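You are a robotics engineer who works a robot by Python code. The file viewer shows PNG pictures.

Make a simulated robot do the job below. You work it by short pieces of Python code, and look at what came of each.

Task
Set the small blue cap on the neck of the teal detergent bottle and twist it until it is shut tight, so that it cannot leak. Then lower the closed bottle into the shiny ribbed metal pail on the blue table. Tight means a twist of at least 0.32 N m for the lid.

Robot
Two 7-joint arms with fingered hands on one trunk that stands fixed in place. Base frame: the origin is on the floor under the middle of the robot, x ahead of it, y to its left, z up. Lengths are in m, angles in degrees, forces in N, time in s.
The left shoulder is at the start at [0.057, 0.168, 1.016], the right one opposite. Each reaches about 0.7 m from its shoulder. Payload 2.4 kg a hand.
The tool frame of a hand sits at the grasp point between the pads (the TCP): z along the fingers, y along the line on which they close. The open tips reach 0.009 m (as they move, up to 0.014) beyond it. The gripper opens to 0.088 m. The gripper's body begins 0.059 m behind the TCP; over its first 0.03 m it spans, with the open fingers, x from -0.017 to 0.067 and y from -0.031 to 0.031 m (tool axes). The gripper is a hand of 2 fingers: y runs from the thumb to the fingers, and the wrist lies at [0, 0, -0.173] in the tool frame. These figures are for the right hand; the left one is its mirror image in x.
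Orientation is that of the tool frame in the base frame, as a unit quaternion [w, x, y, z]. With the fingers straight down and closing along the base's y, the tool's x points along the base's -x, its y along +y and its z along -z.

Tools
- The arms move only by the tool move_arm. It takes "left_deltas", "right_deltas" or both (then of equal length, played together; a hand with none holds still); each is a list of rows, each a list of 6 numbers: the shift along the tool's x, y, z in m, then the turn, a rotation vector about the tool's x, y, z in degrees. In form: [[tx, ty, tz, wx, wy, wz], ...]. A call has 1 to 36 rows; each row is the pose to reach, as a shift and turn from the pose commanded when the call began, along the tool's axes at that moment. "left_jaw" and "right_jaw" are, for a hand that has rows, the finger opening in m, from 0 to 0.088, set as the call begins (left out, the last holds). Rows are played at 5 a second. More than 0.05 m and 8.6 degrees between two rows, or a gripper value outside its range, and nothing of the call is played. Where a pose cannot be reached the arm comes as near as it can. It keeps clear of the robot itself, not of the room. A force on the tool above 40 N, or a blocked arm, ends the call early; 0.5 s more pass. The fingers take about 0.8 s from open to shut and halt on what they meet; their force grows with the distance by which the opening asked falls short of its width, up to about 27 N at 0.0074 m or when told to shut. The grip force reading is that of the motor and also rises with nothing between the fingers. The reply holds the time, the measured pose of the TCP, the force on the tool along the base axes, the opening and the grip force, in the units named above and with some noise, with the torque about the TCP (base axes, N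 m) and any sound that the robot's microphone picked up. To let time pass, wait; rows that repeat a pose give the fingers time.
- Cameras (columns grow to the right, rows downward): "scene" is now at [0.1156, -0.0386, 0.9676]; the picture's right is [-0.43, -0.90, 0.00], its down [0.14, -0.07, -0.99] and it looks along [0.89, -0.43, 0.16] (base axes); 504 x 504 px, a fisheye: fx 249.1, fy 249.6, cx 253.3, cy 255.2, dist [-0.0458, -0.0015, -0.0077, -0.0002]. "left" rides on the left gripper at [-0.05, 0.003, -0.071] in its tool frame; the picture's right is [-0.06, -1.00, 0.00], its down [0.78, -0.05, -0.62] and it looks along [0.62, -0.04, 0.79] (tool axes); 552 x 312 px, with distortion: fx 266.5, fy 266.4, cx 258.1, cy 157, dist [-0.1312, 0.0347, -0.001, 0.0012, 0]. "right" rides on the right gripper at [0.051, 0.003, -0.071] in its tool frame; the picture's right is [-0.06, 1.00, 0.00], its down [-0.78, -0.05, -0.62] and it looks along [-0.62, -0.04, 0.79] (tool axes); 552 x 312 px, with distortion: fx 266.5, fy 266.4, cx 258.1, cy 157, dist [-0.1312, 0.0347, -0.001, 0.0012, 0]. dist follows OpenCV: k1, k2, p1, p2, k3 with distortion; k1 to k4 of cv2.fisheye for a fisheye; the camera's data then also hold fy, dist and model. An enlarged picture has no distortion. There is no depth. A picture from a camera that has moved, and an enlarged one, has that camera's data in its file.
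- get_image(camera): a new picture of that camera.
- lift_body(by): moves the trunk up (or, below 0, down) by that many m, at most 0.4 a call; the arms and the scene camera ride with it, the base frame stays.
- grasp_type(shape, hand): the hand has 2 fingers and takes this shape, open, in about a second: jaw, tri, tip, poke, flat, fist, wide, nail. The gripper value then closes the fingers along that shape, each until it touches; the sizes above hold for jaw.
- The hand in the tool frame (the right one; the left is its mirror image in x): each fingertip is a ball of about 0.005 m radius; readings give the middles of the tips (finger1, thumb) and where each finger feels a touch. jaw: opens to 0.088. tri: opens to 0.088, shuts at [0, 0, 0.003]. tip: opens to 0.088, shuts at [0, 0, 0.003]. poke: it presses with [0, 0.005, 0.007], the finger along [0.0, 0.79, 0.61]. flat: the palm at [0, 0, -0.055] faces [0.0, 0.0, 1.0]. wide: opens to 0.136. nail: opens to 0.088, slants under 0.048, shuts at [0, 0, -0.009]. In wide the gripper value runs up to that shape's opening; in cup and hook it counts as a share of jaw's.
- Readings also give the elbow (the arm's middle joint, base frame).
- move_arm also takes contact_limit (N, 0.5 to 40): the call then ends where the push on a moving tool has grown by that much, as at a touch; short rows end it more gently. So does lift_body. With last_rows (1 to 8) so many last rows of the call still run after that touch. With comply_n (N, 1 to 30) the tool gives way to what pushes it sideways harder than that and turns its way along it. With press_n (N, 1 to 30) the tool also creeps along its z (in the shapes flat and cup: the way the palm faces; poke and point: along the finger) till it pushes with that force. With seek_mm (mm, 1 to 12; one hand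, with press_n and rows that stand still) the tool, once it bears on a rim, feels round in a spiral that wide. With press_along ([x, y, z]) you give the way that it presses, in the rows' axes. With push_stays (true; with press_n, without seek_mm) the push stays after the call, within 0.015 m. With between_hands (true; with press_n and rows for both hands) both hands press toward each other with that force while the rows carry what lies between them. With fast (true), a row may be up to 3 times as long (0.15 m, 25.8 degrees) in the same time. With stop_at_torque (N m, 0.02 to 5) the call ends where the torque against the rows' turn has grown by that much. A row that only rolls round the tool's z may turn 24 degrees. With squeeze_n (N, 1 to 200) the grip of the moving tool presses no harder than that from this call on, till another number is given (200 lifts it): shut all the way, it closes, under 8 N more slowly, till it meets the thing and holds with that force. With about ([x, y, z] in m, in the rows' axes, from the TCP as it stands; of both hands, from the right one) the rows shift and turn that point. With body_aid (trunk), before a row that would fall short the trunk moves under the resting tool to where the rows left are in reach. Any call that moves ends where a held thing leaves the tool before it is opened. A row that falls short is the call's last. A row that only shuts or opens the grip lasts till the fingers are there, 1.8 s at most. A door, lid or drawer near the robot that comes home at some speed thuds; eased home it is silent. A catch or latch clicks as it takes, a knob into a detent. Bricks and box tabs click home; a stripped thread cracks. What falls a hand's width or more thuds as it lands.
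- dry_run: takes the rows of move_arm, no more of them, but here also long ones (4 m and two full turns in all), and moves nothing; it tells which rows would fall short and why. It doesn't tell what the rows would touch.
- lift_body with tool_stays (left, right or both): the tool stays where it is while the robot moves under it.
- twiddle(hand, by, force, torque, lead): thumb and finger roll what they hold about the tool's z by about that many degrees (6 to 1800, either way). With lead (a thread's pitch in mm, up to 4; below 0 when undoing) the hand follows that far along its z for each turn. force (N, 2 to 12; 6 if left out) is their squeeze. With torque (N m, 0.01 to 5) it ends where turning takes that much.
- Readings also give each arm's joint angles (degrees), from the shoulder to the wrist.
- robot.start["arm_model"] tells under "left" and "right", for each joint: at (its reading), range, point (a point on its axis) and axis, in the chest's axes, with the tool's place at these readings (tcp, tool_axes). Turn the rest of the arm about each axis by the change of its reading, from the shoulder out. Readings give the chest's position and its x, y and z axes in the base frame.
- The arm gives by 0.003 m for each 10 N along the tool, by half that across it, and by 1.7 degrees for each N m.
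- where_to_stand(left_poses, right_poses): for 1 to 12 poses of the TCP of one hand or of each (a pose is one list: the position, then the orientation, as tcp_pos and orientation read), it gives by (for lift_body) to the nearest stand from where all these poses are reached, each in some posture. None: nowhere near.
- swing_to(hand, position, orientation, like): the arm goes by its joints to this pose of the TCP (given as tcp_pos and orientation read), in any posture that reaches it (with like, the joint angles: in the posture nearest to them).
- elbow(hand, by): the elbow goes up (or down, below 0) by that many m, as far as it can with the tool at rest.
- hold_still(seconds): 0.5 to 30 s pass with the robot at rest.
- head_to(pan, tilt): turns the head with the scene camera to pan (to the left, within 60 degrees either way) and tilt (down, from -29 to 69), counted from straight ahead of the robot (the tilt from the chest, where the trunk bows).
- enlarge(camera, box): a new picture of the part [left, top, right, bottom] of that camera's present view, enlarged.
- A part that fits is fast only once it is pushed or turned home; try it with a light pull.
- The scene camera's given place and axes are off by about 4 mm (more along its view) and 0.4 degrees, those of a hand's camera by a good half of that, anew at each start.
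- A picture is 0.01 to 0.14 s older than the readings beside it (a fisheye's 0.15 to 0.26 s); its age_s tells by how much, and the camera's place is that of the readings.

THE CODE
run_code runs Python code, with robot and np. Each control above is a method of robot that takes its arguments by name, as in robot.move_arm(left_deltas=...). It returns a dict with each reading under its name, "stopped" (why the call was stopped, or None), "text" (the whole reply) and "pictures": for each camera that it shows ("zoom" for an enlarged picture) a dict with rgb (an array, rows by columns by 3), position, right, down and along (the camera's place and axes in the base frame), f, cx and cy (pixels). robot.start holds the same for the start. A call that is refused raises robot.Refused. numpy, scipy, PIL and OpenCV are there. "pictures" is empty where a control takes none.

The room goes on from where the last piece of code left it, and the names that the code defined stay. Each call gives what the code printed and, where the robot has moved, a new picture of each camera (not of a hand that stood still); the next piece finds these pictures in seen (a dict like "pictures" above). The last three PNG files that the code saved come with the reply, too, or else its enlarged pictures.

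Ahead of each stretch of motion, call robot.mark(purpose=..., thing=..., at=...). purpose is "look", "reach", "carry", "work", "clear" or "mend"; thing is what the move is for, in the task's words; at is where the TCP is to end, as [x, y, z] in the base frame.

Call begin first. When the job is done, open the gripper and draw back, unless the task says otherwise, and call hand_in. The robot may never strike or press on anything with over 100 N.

Request:
begin()

```text
The code runs in /workdir/runs/start0.
clock: 0.0
left_tcp_pos: [0.3583, 0.0201, 1.2055]
left_orientation: [0.0, 0.0, 1.0, 0.0]
left_wrist_force: [0.2, 0.6, -0.4]
left_torque: [0.0, 0.0, 0.04]
left_gripper_width: 0.0876
left_finger_force: 0.0
left_shape: jaw
left_fingertips: [[-0.0001, 0.0486, 0.0024], [0.0006, -0.0498, 0.0037]]
left_joint angles: [161.7, 4.5, -118.6, 51.9, -28.5, 115.0, -44.9]
left_elbow: [0.1926, 0.1629, 1.2538]
right_tcp_pos: [0.3495, -0.2978, 1.1202]
right_orientation: [-0.001, 0.0, 1.0, 0.001]
right_wrist_force: [0.0, -0.4, 0.3]
right_torque: [0.03, -0.02, -0.01]
right_gripper_width: 0.0882
right_finger_force: 0.1
right_shape: jaw
right_fingertips: [[0.0002, 0.0485, 0.0046], [0.0004, -0.0495, 0.0029]]
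right_joint angles: [166.0, 54.0, -125.6, 85.1, 124.2, -115.3, -63.2]
right_elbow: [0.1423, -0.3705, 1.1733]
trunk travel left (down, up): [-0.247, 0.602]
chest position: [0.0401, -0.0012, 1.0189]
chest axes: [[0.9884, 0.0002, -0.152], [0.0, 1.0, 0.0013], [0.152, -0.0013, 0.9884]]
head pan, tilt: [-25.7, -9.4]
at 0 s; pictures: scene, right, left
```

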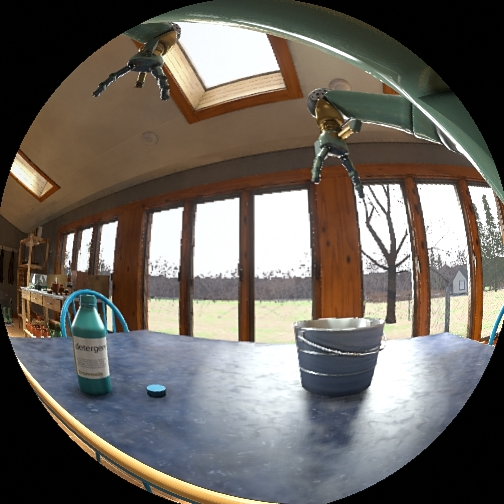

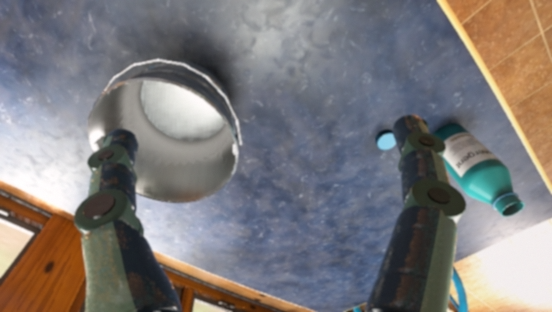

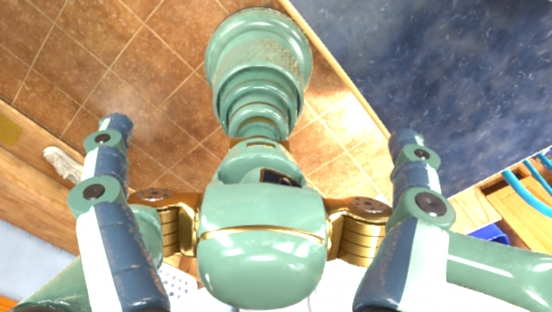

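```python
import json
print(robot.start.keys())
print(robot.start['text'])
for k,v in robot.start['pictures'].items():
    print(k, {a:(b if a!='rgb' else b.shape) for a,b in v.items()})
print(json.dumps(robot.start['arm_model'],default=lambda o:o.tolist()))
z1=robot.enlarge(camera='scene',box=[50,280,180,410])
z2=robot.enlarge(camera='scene',box=[275,290,405,420])
z3=robot.enlarge(camera='right',box=[360,90,540,230])
for z in (z1,z2,z3):
    print(z['text']); print({a:(b if a!='rgb' else b.shape) for a,b in z['pictures']['zoom'].items()})
```

```text
dict_keys(['stopped', 'text', 'clock', 'left_tcp_pos', 'left_orientation', 'left_wrist_force', 'left_torque', 'left_gripper_width', 'left_finger_force', 'left_shape', 'left_fingertips', 'left_joint angles', 'left_elbow', 'right_tcp_pos', 'right_orientation', 'right_wrist_force', 'right_torque', 'right_gripper_width', 'right_finger_force', 'right_shape', 'right_fingertips', 'right_joint angles', 'right_elbow', 'trunk travel left (down, up)', 'chest position', 'chest axes', 'head pan, tilt', 'pictures', 'arm_model'])
clock: 0.0
left_tcp_pos: [0.3583, 0.0201, 1.2055]
left_orientation: [0.0, 0.0, 1.0, 0.0]
left_wrist_force: [0.2, 0.6, -0.4]
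left_torque: [0.0, 0.0, 0.04]
left_gripper_width: 0.0876
left_finger_force: 0.0
left_shape: jaw
left_fingertips: [[-0.0001, 0.0486, 0.0024], [0.0006, -0.0498, 0.0037]]
left_joint angles: [161.7, 4.5, -118.6, 51.9, -28.5, 115.0, -44.9]
left_elbow: [0.1926, 0.1629, 1.2538]
right_tcp_pos: [0.3495, -0.2978, 1.1202]
right_orientation: [-0.001, 0.0, 1.0, 0.001]
right_wrist_force: [0.0, -0.4, 0.3]
right_torque: [0.03, -0.02, -0.01]
right_gripper_width: 0.0882
right_finger_force: 0.1
right_shape: jaw
right_fingertips: [[0.0002, 0.0485, 0.0046], [0.0004, -0.0495, 0.0029]]
right_joint angles: [166.0, 54.0, -125.6, 85.1, 124.2, -115.3, -63.2]
right_elbow: [0.1423, -0.3705, 1.1733]
trunk travel left (down, up): [-0.247, 0.602]
chest position: [0.0401, -0.0012, 1.0189]
chest axes: [[0.9884, 0.0002, -0.152], [0.0, 1.0, 0.0013], [0.152, -0.0013, 0.9884]]
head pan, tilt: [-25.7, -9.4]
scene {'position': array([ 0.1156, -0.0386,  0.9676]), 'right': array([-4.344e-01, -9.007e-01,  2.000e-04]), 'down': array([ 0.1436, -0.0695, -0.9872]), 'along': array([ 0.8892, -0.4288,  0.1595]), 'f': 249.1, 'cx': 253.3, 'cy': 255.2, 'fy': 249.6, 'dist': array([-0.0458, -0.0015, -0.0077, -0.0002]), 'model': 'fisheye', 'age_s': 0.195, 'rgb': (504, 504, 3)}
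right {'position': array([ 0.2992, -0.2937,  1.1917]), 'right': array([0.0626, 0.9981, 0.0012]), 'down': array([ 0.7841, -0.0499,  0.6186]), 'along': array([ 0.6174, -0.0377, -0.7857]), 'f': 266.5, 'cx': 258.1, 'cy': 157.0, 'fy': 266.4, 'dist': array([-0.1312,  0.0347, -0.001 ,  0.0012,  0.    ]), 'model': 'radial', 'age_s': 0.016, 'rgb': (312, 552, 3)}
left {'position': array([0.4079, 0.023 , 1.2755]), 'right': array([ 0.0632, -0.9981, -0.0012]), 'down': array([-0.7842, -0.0503,  0.6185]), 'along': array([-0.6174, -0.0381, -0.7858]), 'f': 266.5, 'cx': 258.1, 'cy': 157.0, 'fy': 266.4, 'dist': array([-0.1312,  0.0347, -0.001 ,  0.0012,  0.    ]), 'model': 'radial', 'age_s': 0.031, 'rgb': (312, 552, 3)}
{"left": {"at": [161.65, 4.48, -118.58, 51.93, -28.52, 115.03, -44.9], "range": [[-66.0, 170.0], [-23.0, 147.0], [-147.0, 147.0], [2.0, 144.0], [-164.0, 164.0], [-115.0, 115.0], [-172.0, 172.0]], "point": [[0.0167, 0.105, -0.0001], [0.0167, 0.1691, -0.0002], [0.0419, 0.1756, 0.0767], [0.1138, 0.1665, 0.2537], [0.1577, 0.1319, 0.317], [0.2538, 0.0232, 0.405], [0.2623, 0.023, 0.3507]], "axis": [[-0.0002, -1.0, 0.0013], [-0.9502, 0.0006, 0.3117], [-0.3108, -0.0793, -0.9472], [0.8228, 0.4764, -0.3099], [-0.5662, 0.6405, -0.5188], [0.6997, 0.7062, 0.1082], [-0.1552, 0.0023, 0.9879]], "slides": [false, false, false, false, false, false, false], "tcp": [0.2807, 0.0228, 0.234], "tool_axes": [[-0.9879, -0.0005, -0.1552], [-0.0001, 1.0, -0.0024], [0.1552, -0.0023, -0.9879]]}, "right": {"at": [166.02, 53.96, -125.6, 85.08, 124.17, -115.34, -63.25], "range": [[-66.0, 170.0], [-23.0, 147.0], [-147.0, 147.0], [2.0, 144.0], [-164.0, 164.0], [-115.0, 115.0], [-172.0, 172.0]], "point": [[0.0167, -0.1024, 0.0002], [0.0166, -0.1665, 0.0002], [0.028, -0.232, 0.0467], [0.0744, -0.3718, 0.1687],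 [0.1349, -0.3625, 0.2269], [0.2591, -0.2932, 0.3196], [0.2676, -0.2934, 0.2653]], "axis": [[-0.0002, -1.0, 0.0013], [0.9712, -0.0005, -0.2384], [0.1401, -0.8079, 0.5725], [-0.6773, 0.3435, 0.6505], [0.7316, 0.4079, 0.5463], [0.4446, -0.8929, 0.0712], [0.154, -0.0021, -0.9881]], "slides": [false, false, false, false, false, false, false], "tcp": [0.2857, -0.2936, 0.1486], "tool_axes": [[-0.9881, -0.0002, -0.154], [0.0002, 1.0, -0.0021], [0.154, -0.0021, -0.9881]]}}
1.58 times; it has an f, cx and cy of its own
{'position': array([ 0.1156, -0.0386,  0.9676]), 'right': array([-4.344e-01, -9.007e-01,  2.000e-04]), 'down': array([ 0.1436, -0.0695, -0.9872]), 'along': array([ 0.8892, -0.4288,  0.1595]), 'f': 393.6, 'cx': 624.1, 'cy': -5.7, 'age_s': 0.195, 'rgb': (504, 504, 3)}
2.32 times; it has an f, cx and cy of its own
{'position': array([ 0.1156, -0.0386,  0.9676]), 'right': array([-4.344e-01, -9.007e-01,  2.000e-04]), 'down': array([ 0.1436, -0.0695, -0.9872]), 'along': array([ 0.8892, -0.4288,  0.1595]), 'f': 577.8, 'cx': -43.5, 'cy': -81.5, 'age_s': 0.195, 'rgb': (504, 504, 3)}
1.99 times; it has an f, cx and cy of its own
{'position': array([ 0.2992, -0.2937,  1.1917]), 'right': array([0.0626, 0.9981, 0.0012]), 'down': array([ 0.7841, -0.0499,  0.6186]), 'along': array([ 0.6174, -0.0377, -0.7857]), 'f': 529.1, 'cx': -117.6, 'cy': 149.4, 'age_s': 0.016, 'rgb': (315, 552, 3)}
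at 0 s; pictures: 002_zoom.png, 003_zoom.png, 004_zoom.png
```

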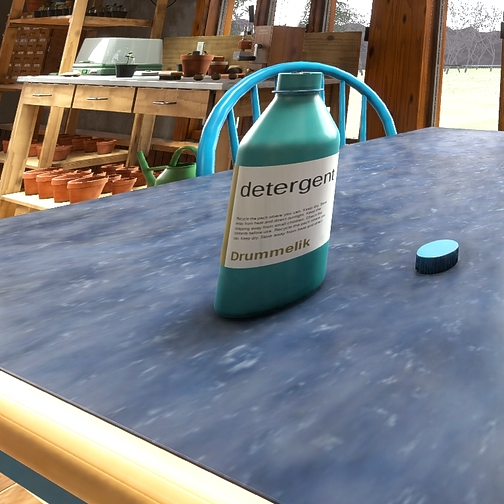

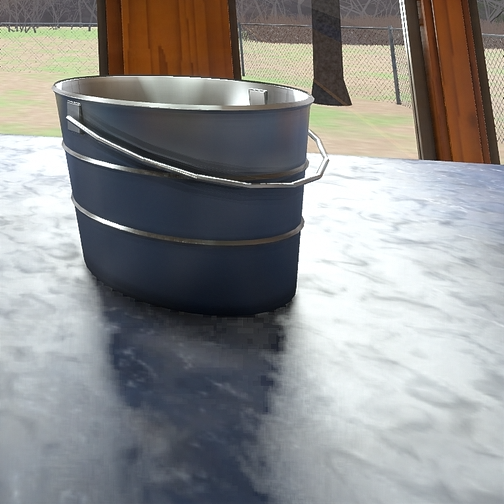

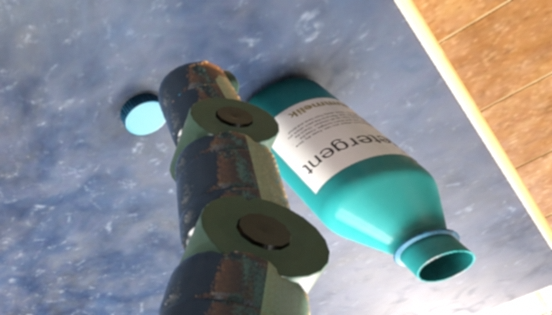

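```python
import cv2
from PIL import Image
from scipy.spatial.transform import Rotation as Rot
def ray(p,u,v):
    f=p['f']; fy=p.get('fy',f)
    if p.get('model')=='fisheye':
        K=np.array([[f,0,p['cx']],[0,fy,p['cy']],[0,0,1.]])
        xy=cv2.fisheye.undistortPoints(np.array([[[u,v]]],float),K,np.array(p['dist'],float))[0,0]
    elif 'dist' in p:
        K=np.array([[f,0,p['cx']],[0,fy,p['cy']],[0,0,1.]])
        xy=cv2.undistortPointsIter(np.array([[[u,v]]],float),K,np.array(p['dist'],float),None,None,(3,100,1e-9))[0,0]
    else:
        xy=np.array([(u-p['cx'])/f,(v-p['cy'])/fy])
    d=np.array(p['right'])*xy[0]+np.array(p['down'])*xy[1]+np.array(p['along'])
    return np.array(p['position'],float),d/np.linalg.norm(d)
def proj(p,X):
    X=np.atleast_2d(np.array(X,float))-np.array(p['position'])
    c=np.stack([X@np.array(p['right']),X@np.array(p['down']),X@np.array(p['along'])],1)
    f=p['f']; fy=p.get('fy',f)
    K=np.array([[f,0,p['cx']],[0,fy,p['cy']],[0,0,1.]])
    if p.get('model')=='fisheye':
        return cv2.fisheye.projectPoints(c[:,None,:].copy(),np.zeros(3),np.zeros(3),K,np.array(p['dist'],float))[0][:,0]
    return cv2.projectPoints(c.copy(),np.zeros(3),np.zeros(3),K,np.array(p.get('dist',np.zeros(5)),float))[0][:,0]
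def tri(rays):
    A=np.zeros((3,3));b=np.zeros(3)
    for o,d in rays:
        M=np.eye(3)-np.outer(d,d);A+=M;b+=M@o
    X=np.linalg.solve(A,b)
    return X,[float(np.linalg.norm((np.eye(3)-np.outer(d,d))@(X-o))) for o,d in rays]
def onz(r,z):
    o,d=r; return o+d*(z-o[2])/d[2]
np.set_printoptions(precision=4,suppress=True)
Z={}
def zoom(cam,box,name=None):
    z=robot.enlarge(camera=cam,box=box); p=z['pictures']['zoom']
    if name: Z[name]=p
    print(name,z['text'],p['f'],p['cx'],p['cy'],p['rgb'].shape)
    return p
Z['s_b']=z1['pictures']['zoom'];Z['s_p']=z2['pictures']['zoom'];Z['r_b']=z3['pictures']['zoom']
zoom('scene',[138,372,174,408],'s_cap')
zoom('scene',[68,282,108,322],'s_neck')
zoom('right',[60,40,280,220],'r_p')
```

```text
s_cap 7.41 times; it has an f, cx and cy of its own 1845.6 1152.7 -988.6 (504, 504, 3)
s_neck 6.19 times; it has an f, cx and cy of its own 1542.7 1549.8 -123.0 (504, 504, 3)
r_p 1.60 times; it has an f, cx and cy of its own 425.2 432.1 205.0 (315, 552, 3)
at 0 s; pictures: 005_zoom.png, 006_zoom.png, 007_zoom.png
```

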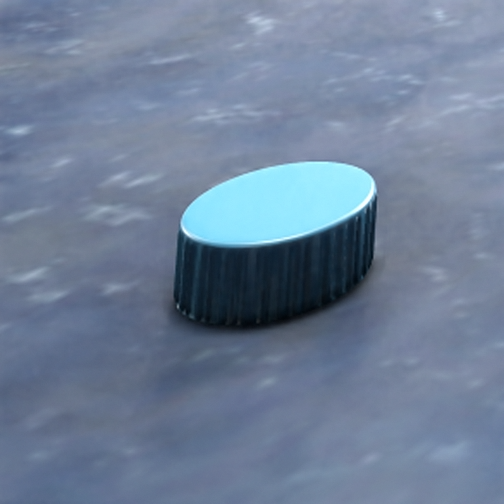

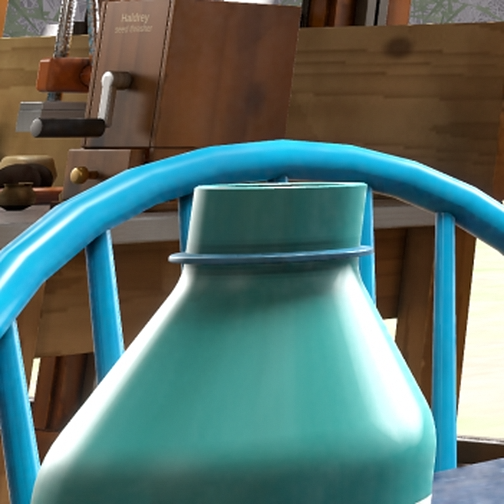

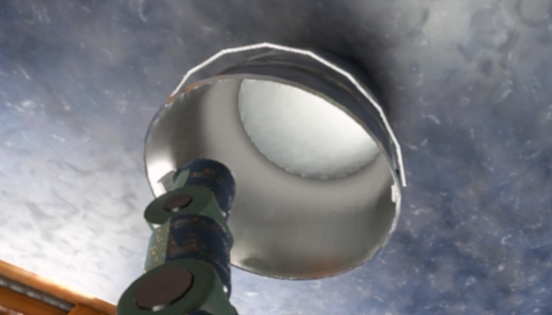

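```python
zoom('right',[360,122,420,156],'r_cap')
zoom('right',[470,182,542,222],'r_neck')
zoom('scene',[55,285,135,405],'s_b2')
```

```text
r_cap 8.35 times; it has an f, cx and cy of its own 2226.4 -866.6 314.4 (315, 552, 3)
r_neck 6.02 times; it has an f, cx and cy of its own 1604.9 -1381.0 -148.4 (315, 552, 3)
s_b2 2.11 times; it has an f, cx and cy of its own 524.4 769.3 -69.3 (504, 504, 3)
at 0 s; pictures: 008_zoom.png, 009_zoom.png, 010_zoom.png
```

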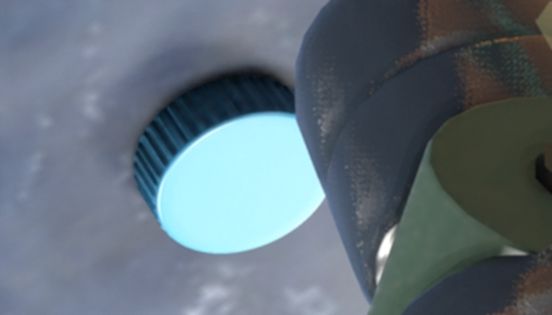

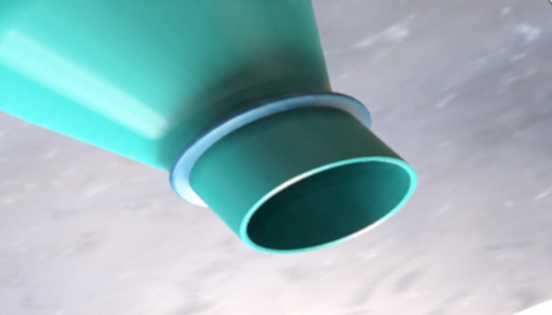

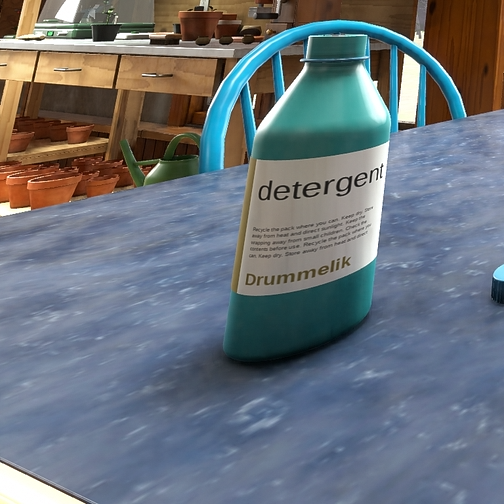

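```python
from scipy.optimize import least_squares
capT,e=tri([ray(Z['s_cap'],279,204),ray(Z['r_cap'],244,182)]);print('cap top',capT,e)
neck,e=tri([ray(Z['s_neck'],280,184),ray(Z['r_neck'],329,205)]);print('neck',neck,e)
def circ(c,r,n=360):
    t=np.linspace(0,2*np.pi,n); return np.stack([c[0]+r*np.cos(t),c[1]+r*np.sin(t),np.full(n,c[2])],1)
def resid(p,c,r,pts):
    P=proj(p,circ(c,r,720)); out=[]
    for q in pts:
        a=P[:-1];d=P[1:]-a
        t=np.clip(((q-a)*d).sum(1)/(d*d).sum(1),0,1)
        out.append(np.linalg.norm(a+d*t[:,None]-q,axis=1).min()/p['f']*1000)
    return out
def fitc(obs,x0):
    def F(x): return np.concatenate([resid(p,x[:3],x[3],np.array(pts,float)) for p,pts in obs])
    s=least_squares(F,x0,x_scale=0.001,diff_step=1e-5); return s.x,np.abs(s.fun).mean()
print(fitc([(Z['s_cap'],[(181,224),(377,188),(328,162),(230,247),(280,166),(300,239),(220,186),(350,216)]),(Z['r_cap'],[(158,203),(220,253),(270,112),(190,142),(290,234),(322,201),(175,239)])],[*capT,0.02]))
print(fitc([(Z['s_neck'],[(194,188),(367,184),(280,181)]),(Z['r_neck'],[(241,231),(417,176),(370,156),(285,254),(300,174),(360,234)])],[*neck,0.02]))
print('flange',fitc([(Z['s_neck'],[(168,259),(375,251)]),(Z['r_neck'],[(169,179),(371,119),(315,92),(230,118),(195,205)])],[*(neck-[0,0,.015]),0.022]))
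pc,e=tri([ray(Z['s_p'],184,92),ray(Z['r_p'],273,177)]);print('pail',pc,e)
print(fitc([(Z['s_p'],[(52,86),(314,99),(130,75),(230,110),(120,102),(250,81)]),(Z['r_p'],[(144,150),(402,200),(240,74),(305,280),(170,98),(340,108),(370,258),(240,268),(385,150)])],[*pc,0.1]))
```

```text
cap top [ 0.607  -0.0574  0.7704] [0.0010484699025131872, 0.0010484699025133215]
neck [0.6136 0.0784 0.9535] [0.00047737720920364623, 0.00047737720920364645]
(array([ 0.608 , -0.0573,  0.7699,  0.0198]), np.float64(2.053442075585658))
(array([0.6145, 0.0788, 0.9534, 0.0173]), np.float64(1.0281706451127173))
flange (array([0.6148, 0.0789, 0.9366, 0.0205]), np.float64(1.3966256331445803))
pail [ 0.4915 -0.4371  0.8998] [0.000972845806346329, 0.0009728458063463533]
(array([ 0.5094, -0.44  ,  0.9003,  0.1058]), np.float64(2.3112729842253996))
at 0 s; pictures: none, as the robot has not moved
```

```python
def q_of(R):
    q=Rot.from_matrix(R).as_quat(); return [float(q[3]),float(q[0]),float(q[1]),float(q[2])]
def R_of(q): return Rot.from_quat([q[1],q[2],q[3],q[0]]).as_matrix()
Rdown=np.array([[-1,0,0],[0,1,0],[0,0,-1.]])
def Rz(a): return Rot.from_euler('z',a,degrees=True).as_matrix()
def Ry(a): return Rot.from_euler('y',a,degrees=True).as_matrix()
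def Rx(a): return Rot.from_euler('x',a,degrees=True).as_matrix()
def pose(p,R): return [float(x) for x in p]+q_of(R)
for name,p in (('cap',[0.608,-0.057,0.765]),('neck',[0.614,0.079,0.965]),('neck up',[0.614,0.079,1.0]),('pail up',[0.51,-0.44,1.13]),('pail',[0.51,-0.44,0.96])):
    for yaw in (0,):
        r=robot.where_to_stand(right_poses=[pose(p,Rz(yaw)@Rdown)]); print('R',name,r['text'])
        r=robot.where_to_stand(left_poses=[pose(p,Rz(yaw)@Rdown)]); print('L',name,r['text'])
print(r)
for u,v in ((0,370),(130,437),(278,503)):
    print('edge',onz(ray(Z['s_b'],u,v),0.754))
for u,v in ((395,0),(552,245)):
    print('edge',onz(ray(Z['r_b'],u,v),0.754))
```

```text
R cap by: None
L cap by: None
R neck by: None
L neck by: None
R neck up by: None
L neck up by: None
R pail up by: None
L pail up by: None
R pail by: None
L pail by: None
{'stopped': None, 'text': 'by: None', 'by': None, 'pictures': {}}
edge [0.5834 0.2159 0.754 ]
edge [0.474  0.1015 0.754 ]
edge [0.3943 0.0137 0.754 ]
edge [0.5076 0.1368 0.754 ]
edge [0.8449 0.4981 0.754 ]
at 0 s; pictures: scene
```

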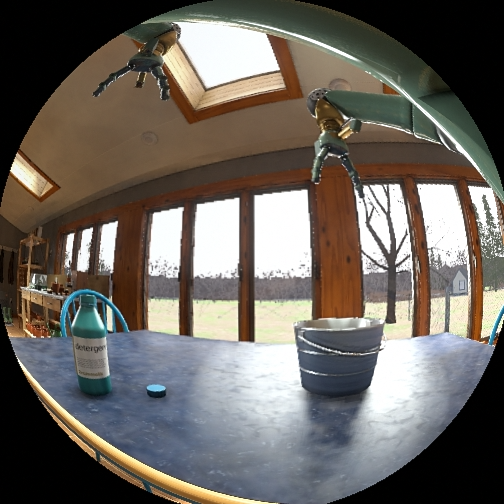

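```python
import time
def Rlean(bearing,tilt,roll=0):
    # fingers point along bearing, tilt deg from straight down toward horizontal
    return Rz(bearing)@Ry(-tilt)@Rdown@Rz(roll)
print(Rlean(0,90))
t0=time.time()
for name,p in (('cap',[0.608,-0.057,0.765]),('neck',[0.614,0.079,0.965]),('pail up',[0.51,-0.44,1.13]),('pail',[0.51,-0.44,0.96])):
    for hand,sh in (('right',[0.057,-0.168]),('left',[0.057,0.168])):
        b=np.degrees(np.arctan2(p[1]-sh[1],p[0]-sh[0]))
        out=[]
        for tilt in (0,15,30,45,60,75,90):
            r=robot.where_to_stand(**{hand+'_poses':[pose(p,Rlean(b,tilt))]}); out.append(r['by'])
        print(name,hand,round(b),out)
print(time.time()-t0)
```

```text
[[-0.  0.  1.]
 [ 0.  1.  0.]
 [-1.  0. -0.]]
cap right 11 [None, -0.2, -0.2, -0.1, -0.1, -0.1, -0.1]
cap left -22 [None, None, -0.2, -0.2, -0.2, -0.1, -0.2]
neck right 24 [None, None, None, 0.0, 0.0, -0.1, -0.1]
neck left -9 [None, None, 0.0, 0.0, 0.0, 0.0, 0.0]
pail up right -31 [None, None, 0.2, 0.2, 0.1, 0.0, 0.0]
pail up left -53 [None, None, None, None, None, None, None]
pail right -31 [None, 0.0, 0.0, 0.0, 0.0, 0.0, 0.0]
pail left -53 [None, None, None, None, None, None, None]
4.211411714553833
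at 0 s; pictures: scene
```

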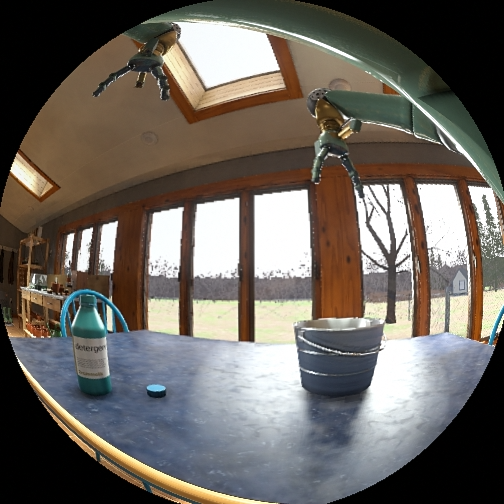

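```python
AM=robot.start['arm_model']
S=robot.start
def chest(st): return np.array(st['chest position']),np.array(st['chest axes']).T
def fk(hand,q,ch=None,pts=False):
    m=AM[hand]; R=np.eye(3); t=np.zeros(3); P=[];A=[]
    for i in range(7):
        a=np.array(m['axis'][i],float);a/=np.linalg.norm(a); p=np.array(m['point'][i])
        P.append(R@p+t);A.append(R@a)
        Ri=Rot.from_rotvec(a*np.radians(q[i]-m['at'][i])).as_matrix()
        t=t+R@(p-Ri@p); R=R@Ri
    pos=R@np.array(m['tcp'])+t; Rt=R@np.array(m['tool_axes']).T
    c,C=ch if ch is not None else chest(S)
    if pts: return c+C@pos,C@Rt,np.array([c+C@p for p in P]),np.array([C@a for a in A])
    return c+C@pos,C@Rt
for h in ('left','right'):
    print(fk(h,S[h+'_joint angles'],pts=True))
def delta(p0,R0,p,R):
    return [float(x) for x in R0.T@(np.array(p)-p0)]+[float(x) for x in Rot.from_matrix(R0.T@R).as_rotvec(degrees=True)]
def cur(h,st=None):
    st=st or S
    return np.array(st[h+'_tcp_pos']),R_of(st[h+'_orientation'])
for tilt in (10,20,30,45):
    r=robot.dry_run(right_deltas=[delta(*cur('right'),[0.608,-0.057,0.765],Rlean(11,tilt))]); print(tilt,r['text'])
zoom('left',[120,0,460,312])
zoom('left',[380,60,552,260])
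```

```text
(array([0.3531, 0.0214, 1.2079]), array([[-1.    , -0.001 ,  0.0045],
       [-0.001 ,  1.    , -0.0021],
       [-0.0045, -0.0022, -1.    ]]), array([[0.0566, 0.1038, 1.0164],
       [0.0566, 0.1679, 1.0164],
       [0.0931, 0.1743, 1.0886],
       [0.1909, 0.1651, 1.2527],
       [0.2439, 0.1305, 1.3086],
       [0.3523, 0.0218, 1.381 ],
       [0.3525, 0.0216, 1.3261]]), array([[-0.    , -1.    ,  0.    ],
       [-0.8922,  0.    ,  0.4517],
       [-0.4504, -0.0785, -0.8894],
       [ 0.7663,  0.4773, -0.4302],
       [-0.6385,  0.6404, -0.4269],
       [ 0.7076,  0.7066,  0.0016],
       [-0.0045,  0.0021,  1.    ]]))
(array([ 0.3451, -0.2949,  1.1217]), array([[-1.    ,  0.0005,  0.002 ],
       [ 0.0005,  1.    ,  0.0004],
       [-0.002 ,  0.0004, -1.    ]]), array([[ 0.0566, -0.1036,  1.0164],
       [ 0.0565, -0.1677,  1.0164],
       [ 0.0749, -0.2333,  1.0605],
       [ 0.1393, -0.3733,  1.1737],
       [ 0.2079, -0.3641,  1.222 ],
       [ 0.3448, -0.2949,  1.2948],
       [ 0.345 , -0.295 ,  1.2398]]), array([[-0.    , -1.    ,  0.    ],
       [ 0.9235,  0.    , -0.3836],
       [ 0.2255, -0.809 ,  0.5429],
       [-0.5702,  0.3422,  0.7468],
       [ 0.8063,  0.4071,  0.4291],
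       [ 0.4505, -0.8928,  0.0006],
       [ 0.002 ,  0.0004, -1.    ]]))
10 right hand would fall short: row 1 (row 1: the arm is stretched; short by 0.023 m and 1.0 degrees; the last pose is in reach with the trunk moved by -0.05 m; with body_aid the robot looks for a place from which the rows are in reach)
right fingertips at the last pose, as now bent (base frame): [[0.598, -0.007, 0.761], [0.617, -0.103, 0.762]]
20 every row is in reach
right fingertips at the last pose, as now bent (base frame): [[0.599, -0.007, 0.761], [0.618, -0.103, 0.763]]
30 every row is in reach
right fingertips at the last pose, as now bent (base frame): [[0.6, -0.007, 0.762], [0.618, -0.103, 0.763]]
45 every row is in reach
right fingertips at the last pose, as now bent (base frame): [[0.601, -0.007, 0.762], [0.619, -0.103, 0.763]]
None 0.91 times; it has an f, cx and cy of its own 241.2 246.7 157.6 (315, 552, 3)
None 1.38 times; it has an f, cx and cy of its own 368.7 85.3 151.5 (315, 552, 3)
at 0 s; pictures: scene, 083_zoom.png, 084_zoom.png
```

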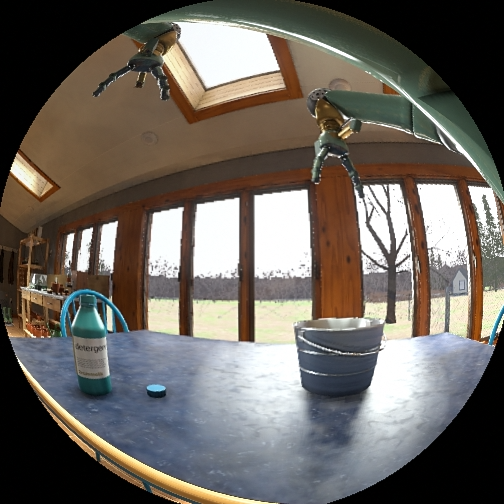

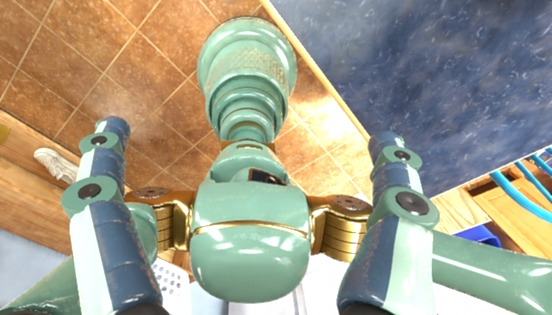

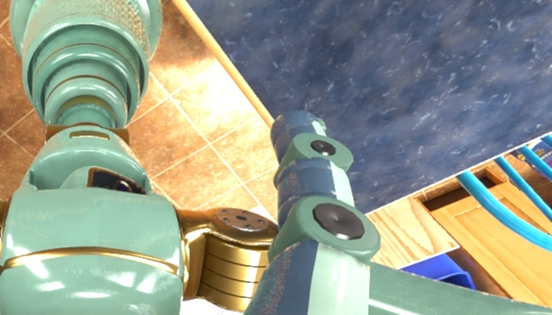

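```python
neck=np.array([0.6145,0.0788,0.9534])
def side(p,u,v,c=neck):
    o,d=ray(p,u,v); d2=d[:2]/np.linalg.norm(d[:2]); w=c[:2]-o[:2]
    s=w@d2; off=-(d2[0]*w[1]-d2[1]*w[0]); z=o[2]+d[2]/np.linalg.norm(d[:2])*s
    return round(off,4),round(z,4),round(np.degrees(np.arctan2(d2[1],d2[0])),1)
for uv in ((223,345),(232,290),(249,160),(256,132),(298,74),(391,125),(387,175),(378,265),(369,325),(366,72)):
    print('scene',uv,side(Z['s_b2'],*uv))
for uv in ((322,86),(365,120),(410,156),(438,185),(444,226),(330,228),(300,180),(375,251)):
    print('right',uv,side(Z['r_b'],*uv))
# table height from cap bottom
capc=np.array([0.608,-0.0573,0.77])
for uv in ((174,302),(372,265)): print('cap',side(Z['s_cap'],*uv,c=capc))
for uv in ((179,226),(377,190)): print('cap',side(Z['s_cap'],*uv,c=capc))
pail=np.array([0.5094,-0.44,0.9003])
for uv in ((52,86),(314,99),(85,265),(297,292),(57,100),(310,112),(329,160)): print('pail',uv,side(Z['s_p'],*uv,c=pail))
def overlay(p,curves,name,scale=2):
    im=cv2.resize(p['rgb'],None,fx=scale,fy=scale,interpolation=cv2.INTER_CUBIC).copy()
    for c in curves:
        P=(proj(p,c)+0.5)*scale-0.5
        for q in P[::1]:
            if np.all(np.abs(q)<5000): cv2.circle(im,(int(round(q[0])),int(round(q[1]))),1,(255,0,0),-1)
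    Image.fromarray(im).save(name)
cs=[circ([neck[0],neck[1],z],0.037,60) for z in (0.754,0.80,0.89)]+[circ(neck,0.0173,40)]
overlay(Z['s_b2'],cs,'a.png'); overlay(Z['r_b'],cs,'b.png')
overlay(Z['r_p'],[circ(pail,0.1058,80),circ([pail[0],pail[1],0.757],0.085,80)],'c.png')
```

```text
scene (223, 345) (np.float64(0.0367), np.float64(0.7595), np.float64(17.3))
scene (232, 290) (np.float64(0.0363), np.float64(0.7914), np.float64(17.3))
scene (249, 160) (np.float64(0.0375), np.float64(0.8716), np.float64(17.4))
scene (256, 132) (np.float64(0.0361), np.float64(0.8893), np.float64(17.3))
scene (298, 74) (np.float64(0.0187), np.float64(0.9262), np.float64(15.3))
scene (391, 125) (np.float64(-0.0394), np.float64(0.8846), np.float64(8.8))
scene (387, 175) (np.float64(-0.0403), np.float64(0.8483), np.float64(8.7))
scene (378, 265) (np.float64(-0.0408), np.float64(0.7857), np.float64(8.7))
scene (369, 325) (np.float64(-0.0394), np.float64(0.7461), np.float64(8.8))
scene (366, 72) (np.float64(-0.0201), np.float64(0.9251), np.float64(11.0))
right (322, 86) (np.float64(0.0377), np.float64(0.7668), np.float64(54.2))
right (365, 120) (np.float64(0.038), np.float64(0.8224), np.float64(54.2))
right (410, 156) (np.float64(0.038), np.float64(0.8713), np.float64(54.2))
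right (438, 185) (np.float64(0.0348), np.float64(0.9018), np.float64(53.8))
right (444, 226) (np.float64(0.0177), np.float64(0.9291), np.float64(51.8))
right (330, 228) (np.float64(-0.0366), np.float64(0.8911), np.float64(45.4))
right (300, 180) (np.float64(-0.0288), np.float64(0.8382), np.float64(46.4))
right (375, 251) (np.float64(-0.0246), np.float64(0.9232), np.float64(46.9))
cap (np.float64(0.0188), np.float64(0.7533), np.float64(0.0))
cap (np.float64(-0.0212), np.float64(0.7533), np.float64(-4.6))
cap (np.float64(0.019), np.float64(0.7686), np.float64(0.0))
cap (np.float64(-0.0213), np.float64(0.769), np.float64(-4.6))
pail (52, 86) (np.float64(0.1045), np.float64(0.9007), np.float64(-34.8))
pail (314, 99) (np.float64(-0.1075), np.float64(0.8996), np.float64(-56.6))
pail (85, 265) (np.float64(0.0801), np.float64(0.7499), np.float64(-37.4))
pail (297, 292) (np.float64(-0.084), np.float64(0.7529), np.float64(-54.1))
pail (57, 100) (np.float64(0.1004), np.float64(0.8884), np.float64(-35.3))
pail (310, 112) (np.float64(-0.1039), np.float64(0.8893), np.float64(-56.2))
pail (329, 160) (np.float64(-0.1136), np.float64(0.8548), np.float64(-57.2))
at 0 s; pictures: a.png, b.png, c.png
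```

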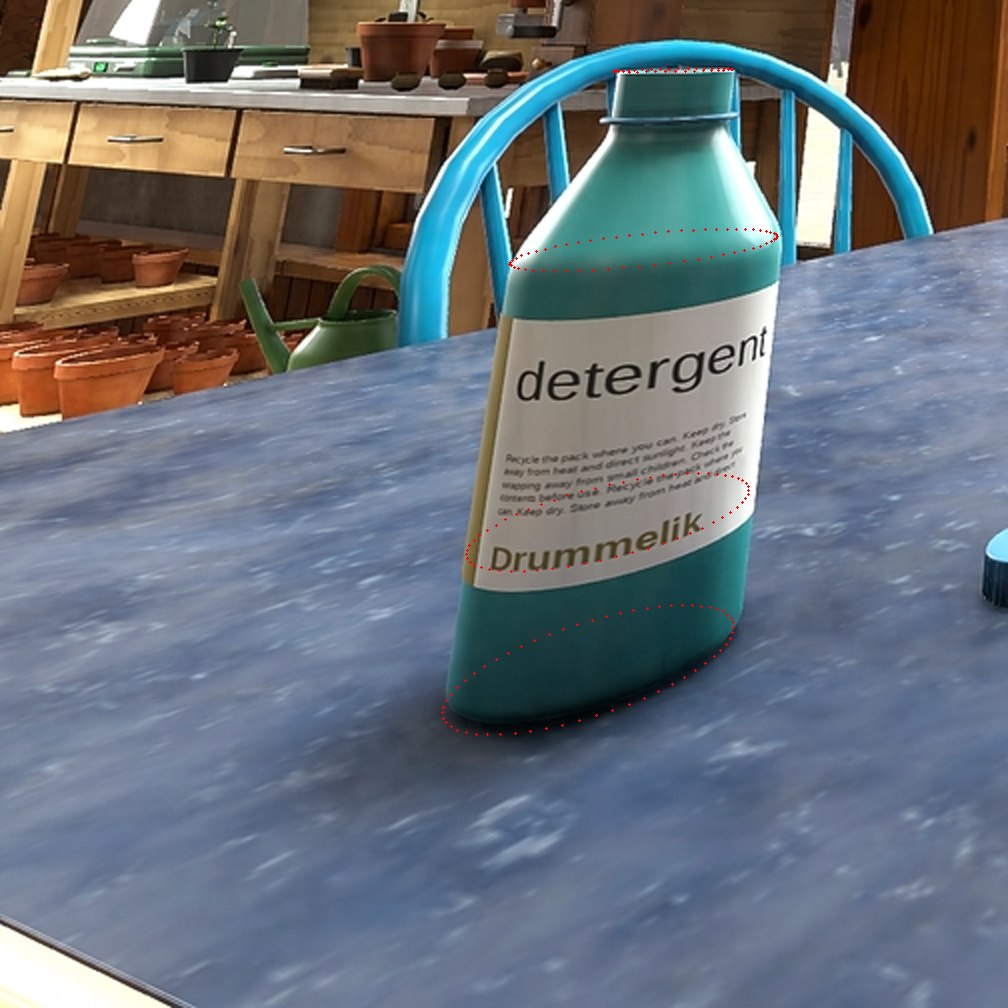

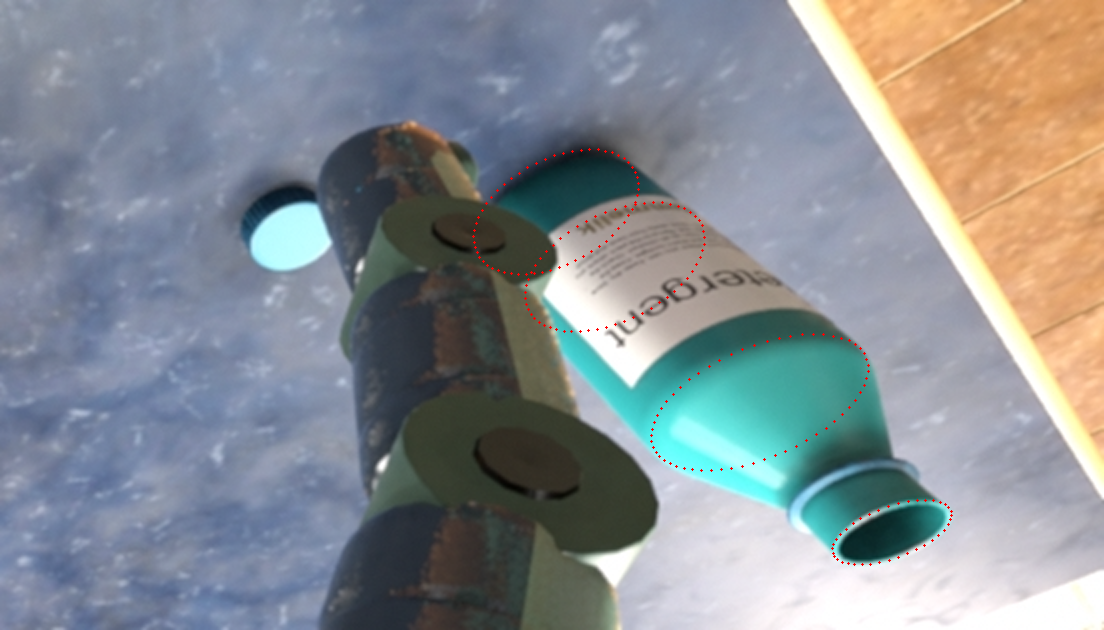

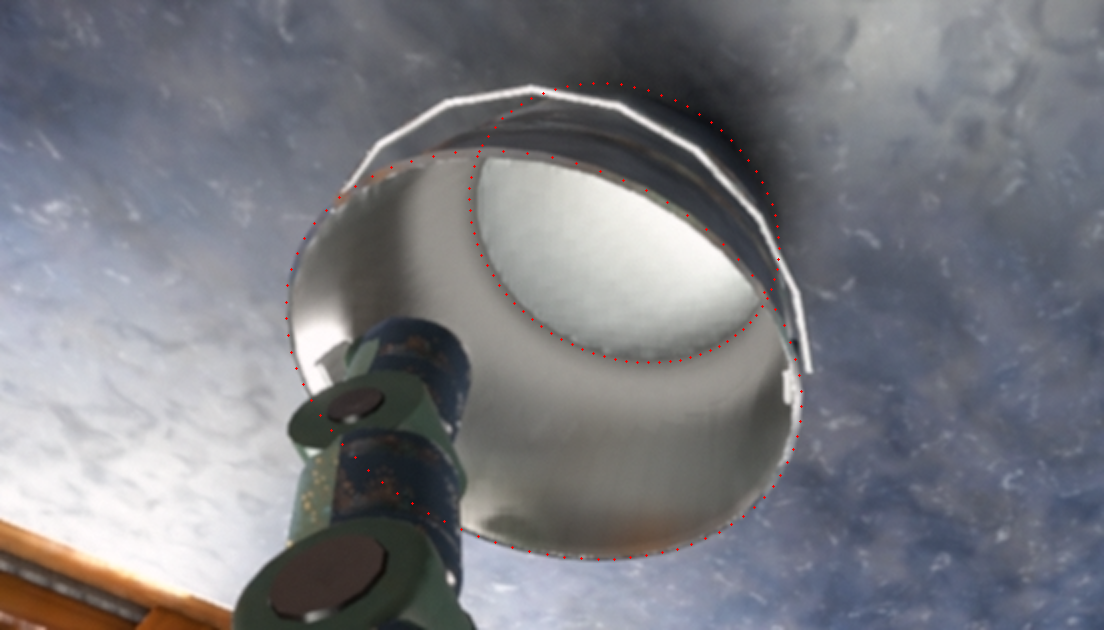

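```python
print(r.keys())
p=zoom('scene',[295,110,385,200],'s_rh')
P0,R0=cur('right')
cs=[]
t=np.linspace(0,2*np.pi,80)
for zc in (0.0,):
    cs.append(P0+(R0@np.stack([0*t,0.038*np.cos(t),zc+0.038*np.sin(t)])).T)
cs.append(P0+(R0@np.array([[0,0.0485,0.0046],[0,-0.0495,0.003],[0,0,0],[0,0,-0.059]]).T).T)
overlay(p,cs,'a.png')
p=zoom('scene',[85,15,195,125],'s_lh')
P0,R0=cur('left')
cs=[P0+(R0@np.stack([0*t,0.038*np.cos(t),0.038*np.sin(t)])).T]
cs.append(P0+(R0@np.array([[0,0.0485,0.0046],[0,-0.0495,0.003],[0,0,0],[0,0,-0.059]]).T).T)
overlay(p,cs,'b.png')
```

```text
dict_keys(['stopped', 'text', 'every row is in reach', 'right fingertips at the last pose, as now bent (base frame)', 'pictures'])
s_rh 3.65 times; it has an f, cx and cy of its own 908.8 -149.7 710.9 (504, 504, 3)
s_lh 1.08 times; it has an f, cx and cy of its own 268.7 576.0 576.0 (504, 504, 3)
at 0 s; pictures: a.png, b.png
```

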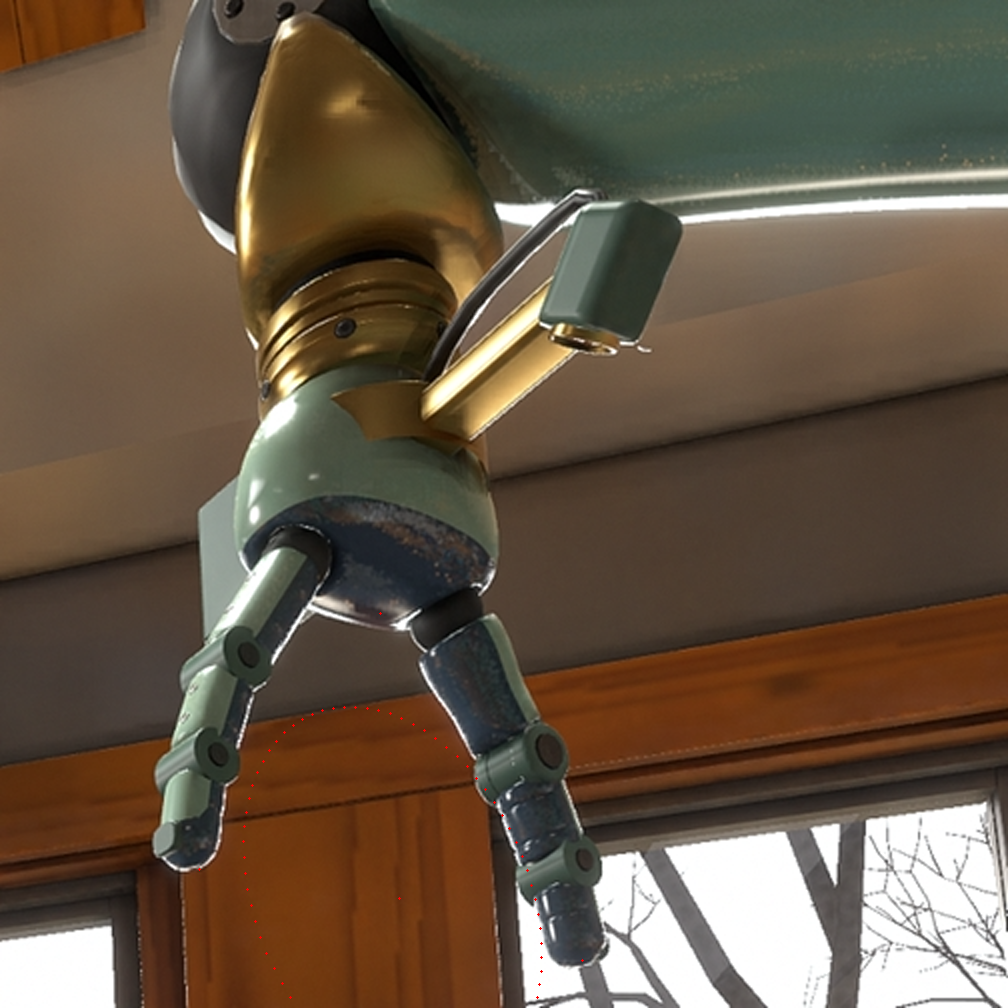

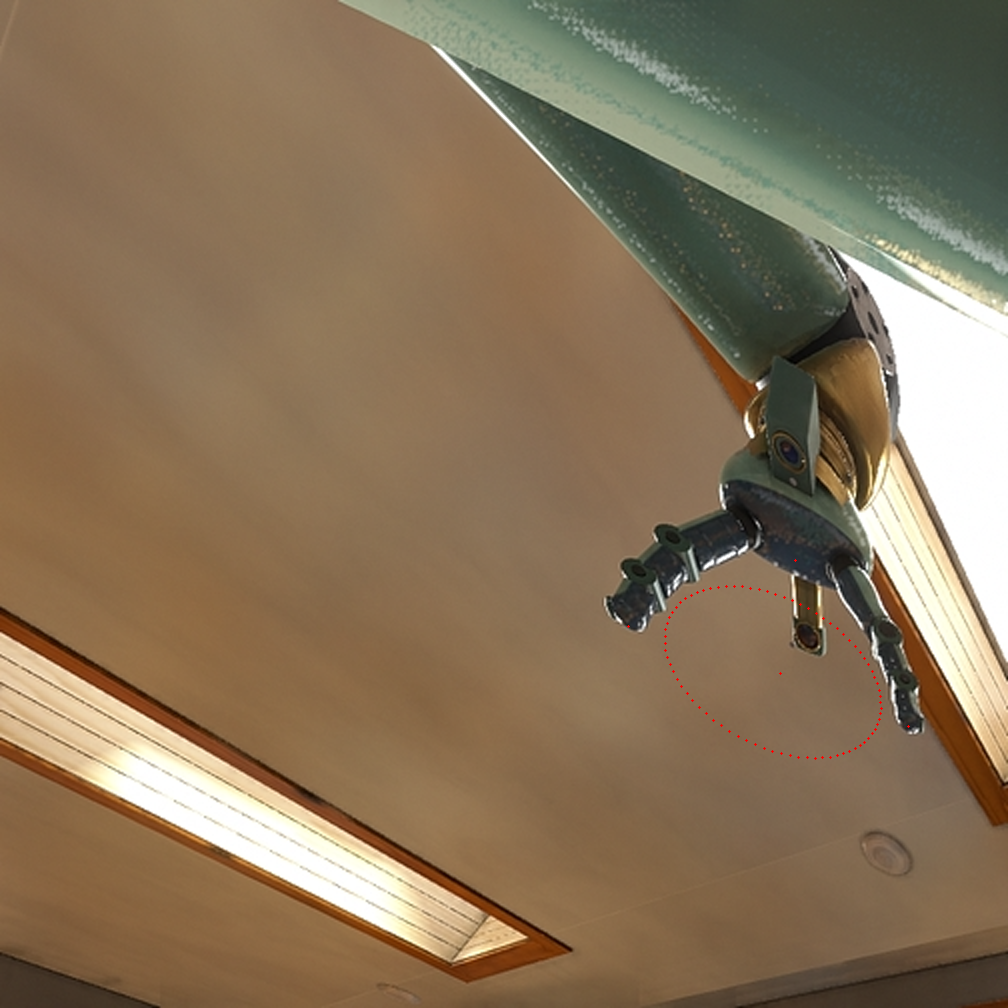

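```python
def ik(hand,p,R,q0,ch=None,iters=100,qref=None,w=0.0):
    m=AM[hand]; lo=np.array(m['range'])[:,0]; hi=np.array(m['range'])[:,1]
    q=np.array(q0,float)
    for it in range(iters):
        pos,Rt,P,A=fk(hand,q,ch,True)
        e=np.concatenate([np.array(p)-pos,0.2*Rot.from_matrix(R@Rt.T).as_rotvec()])
        J=np.concatenate([np.cross(A,pos-P).T,0.2*A.T])
        Jp=J.T@np.linalg.inv(J@J.T+1e-5*np.eye(6))
        dq=Jp@e
        if qref is not None: dq+=(np.eye(7)-Jp@J)@np.radians(np.array(qref)-q)*w
        n=np.abs(dq).max()
        if n>0.2: dq*=0.2/n
        q=np.clip(q+np.degrees(dq),lo,hi)
        if np.linalg.norm(e)<1e-5 and n<1e-4: break
    pos,Rt,P,A=fk(hand,q,ch,True)
    return q,np.linalg.norm(e),P[3]
def interp(p0,R0,p1,R1,n,ease=False):
    rv=Rot.from_matrix(R0.T@R1).as_rotvec(); out=[]
    for i in range(1,n+1):
        s=i/n
        if ease: s=0.5*s+0.5*(3*s*s-2*s**3)
        out.append((np.array(p0)+(np.array(p1)-np.array(p0))*s,R0@Rot.from_rotvec(rv*s).as_matrix()))
    return out
def track(hand,path,q0,show=3):
    q=np.array(q0,float)
    for i,(p,R) in enumerate(path):
        q,e,el=ik(hand,p,R,q)
        if i%show==0 or i==len(path)-1 or e>1e-3: print(i,np.round(p,3),np.round(q),round(e,4),np.round(el,3))
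    return q
W=np.array([0.46,-0.08])
Rc=Rlean(11,20)
print('right to cap')
q=track('right',interp(*cur('right'),[0.608,-0.057,0.765],Rc,15),S['right_joint angles'],5)
print('to W'); q=track('right',interp([0.608,-0.057,0.765],Rc,[*W,0.95],Rlean(11+90,20),15),q,5)
print('turn'); q=track('right',[(np.array([*W,0.95]),Rlean(101-a,20)) for a in range(0,360,10)],q,3)
print('left'); Rb=Rlean(-25,90)
q=track('left',interp(*cur('left'),[0.614,0.079,0.85],Rb,15),S['left_joint angles'],3)
q=track('left',interp([0.614,0.079,0.85],Rb,[*W,0.85],Rlean(-55,90),15),q,3)
```

```text
right to cap
0 [ 0.367 -0.282  1.097] [ 162.   53. -126.   88.  123. -109.  -62.] 0.0 [ 0.151 -0.372  1.169]
5 [ 0.453 -0.201  0.978] [ 143.   44. -127.   93.  116.  -79.  -56.] 0.0 [ 0.218 -0.34   1.152]
10 [ 0.539 -0.121  0.86 ] [ 121.   26. -127.   77.  108.  -58.  -54.] 0.0 [ 0.297 -0.264  1.098]
14 [ 0.608 -0.057  0.765] [  98.    4. -123.   37.  109.  -52.  -69.] 0.0 [ 0.328 -0.161  0.998]
to W
0 [ 0.598 -0.059  0.777] [ 102.    8. -122.   47.  109.  -50.  -71.] 0.0 [ 0.328 -0.184  1.016]
5 [ 0.549 -0.066  0.839] [ 111.   23. -117.   71.  111.  -54.  -96.] 0.0 [ 0.311 -0.253  1.061]
10 [ 0.499 -0.074  0.901] [ 116.   32. -109.   80.  118.  -67. -125.] 0.0 [ 0.291 -0.288  1.082]
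14 [ 0.46 -0.08  0.95] [ 120.   35. -103.   83.  124.  -80. -146.] 0.0 [ 0.28  -0.3    1.097]
turn
0 [ 0.46 -0.08  0.95] [ 120.   35. -103.   83.  124.  -80. -146.] 0.0 [ 0.28  -0.3    1.097]
3 [ 0.46 -0.08  0.95] [ 126.   38. -109.   93.  118.  -69. -111.] 0.0 [ 0.264 -0.314  1.113]
6 [ 0.46 -0.08  0.95] [ 133.   37. -116.  101.  110.  -63.  -74.] 0.0 [ 0.255 -0.31   1.136]
9 [ 0.46 -0.08  0.95] [ 139.   31. -122.  103.  105.  -62.  -37.] 0.0 [ 0.253 -0.287  1.162]
12 [ 0.46 -0.08  0.95] [ 142.   23. -127.  100.  107.  -67.   -6.] 0.0 [ 0.256 -0.252  1.18 ]
15 [ 0.46 -0.08  0.95] [ 142.   15. -130.   92.  114.  -74.   19.] 0.0 [ 0.263 -0.216  1.186]
18 [ 0.46 -0.08  0.95] [ 140.    8. -134.   82.  123.  -82.   40.] 0.0 [ 0.272 -0.187  1.181]
21 [ 0.46 -0.08  0.95] [ 137.    4. -137.   70.  133.  -89.   61.] 0.0 [ 0.282 -0.169  1.168]
24 [ 0.46 -0.08  0.95] [ 134.    3. -141.   61.  144.  -95.   82.] 0.0 [ 0.29  -0.164  1.156]
27 [ 0.46 -0.08  0.95] [ 133.    4. -144.   58.  154.  -95.  106.] 0.0 [ 0.292 -0.171  1.152]
30 [ 0.46 -0.08  0.95] [ 135.    8. -147.   62.  162.  -89.  132.] 0.0 [ 0.287 -0.191  1.159]
33 [ 0.46 -0.08  0.95] [ 139.   14. -146.   71.  164.  -77.  160.] 0.0 [ 0.274 -0.22   1.171]
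35 [ 0.46 -0.08  0.95] [ 143.   17. -147.   79.  164.  -68.  172.] 0.0318 [ 0.26  -0.231  1.185]
left
0 [0.375 0.024 1.182] [ 162.    9. -120.   62.  -32.  103.  -46.] 0.0 [0.191 0.186 1.252]
3 [0.426 0.036 1.111] [ 162.   20. -124.   89.  -47.   71.  -42.] 0.0 [0.188 0.238 1.244]
6 [0.478 0.048 1.04 ] [ 160.   23. -137.  107.  -73.   38.  -28.] 0.0 [0.197 0.255 1.232]
9 [0.529 0.059 0.968] [ 143.   28. -139.  112. -142.   32.   19.] 0.0 [0.247 0.281 1.174]
11 [0.563 0.067 0.921] [  97.   44.  -97.  106. -164.   41.   -6.] 0.0018 [0.271 0.335 1.007]
12 [0.58  0.071 0.897] [  56.   33.  -47.  100. -164.   39.  -48.] 0.0015 [0.243 0.299 0.868]
14 [0.614 0.079 0.85 ] [  46.   23.  -37.   80. -164.   11.  -68.] 0.0 [0.231 0.259 0.828]
0 [0.604 0.068 0.85 ] [  46.   24.  -38.   83. -163.   11.  -67.] 0.0 [0.227 0.262 0.827]
3 [0.573 0.037 0.85 ] [  44.   26.  -42.   89. -162.   12.  -67.] 0.0 [0.219 0.268 0.823]
6 [0.542 0.005 0.85 ] [  43.   27.  -46.   95. -160.   12.  -67.] 0.0 [0.215 0.272 0.822]
9 [ 0.511 -0.027  0.85 ] [  43.   27.  -50.   99. -159.   12.  -68.] 0.0 [0.214 0.273 0.821]
12 [ 0.481 -0.059  0.85 ] [  44.   27.  -55.  103. -158.   12.  -68.] 0.0 [0.215 0.27  0.821]
14 [ 0.46 -0.08  0.85] [  45.   26.  -58.  104. -157.   12.  -68.] 0.0 [0.218 0.266 0.821]
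at 0 s; pictures: none, as the robot has not moved
```

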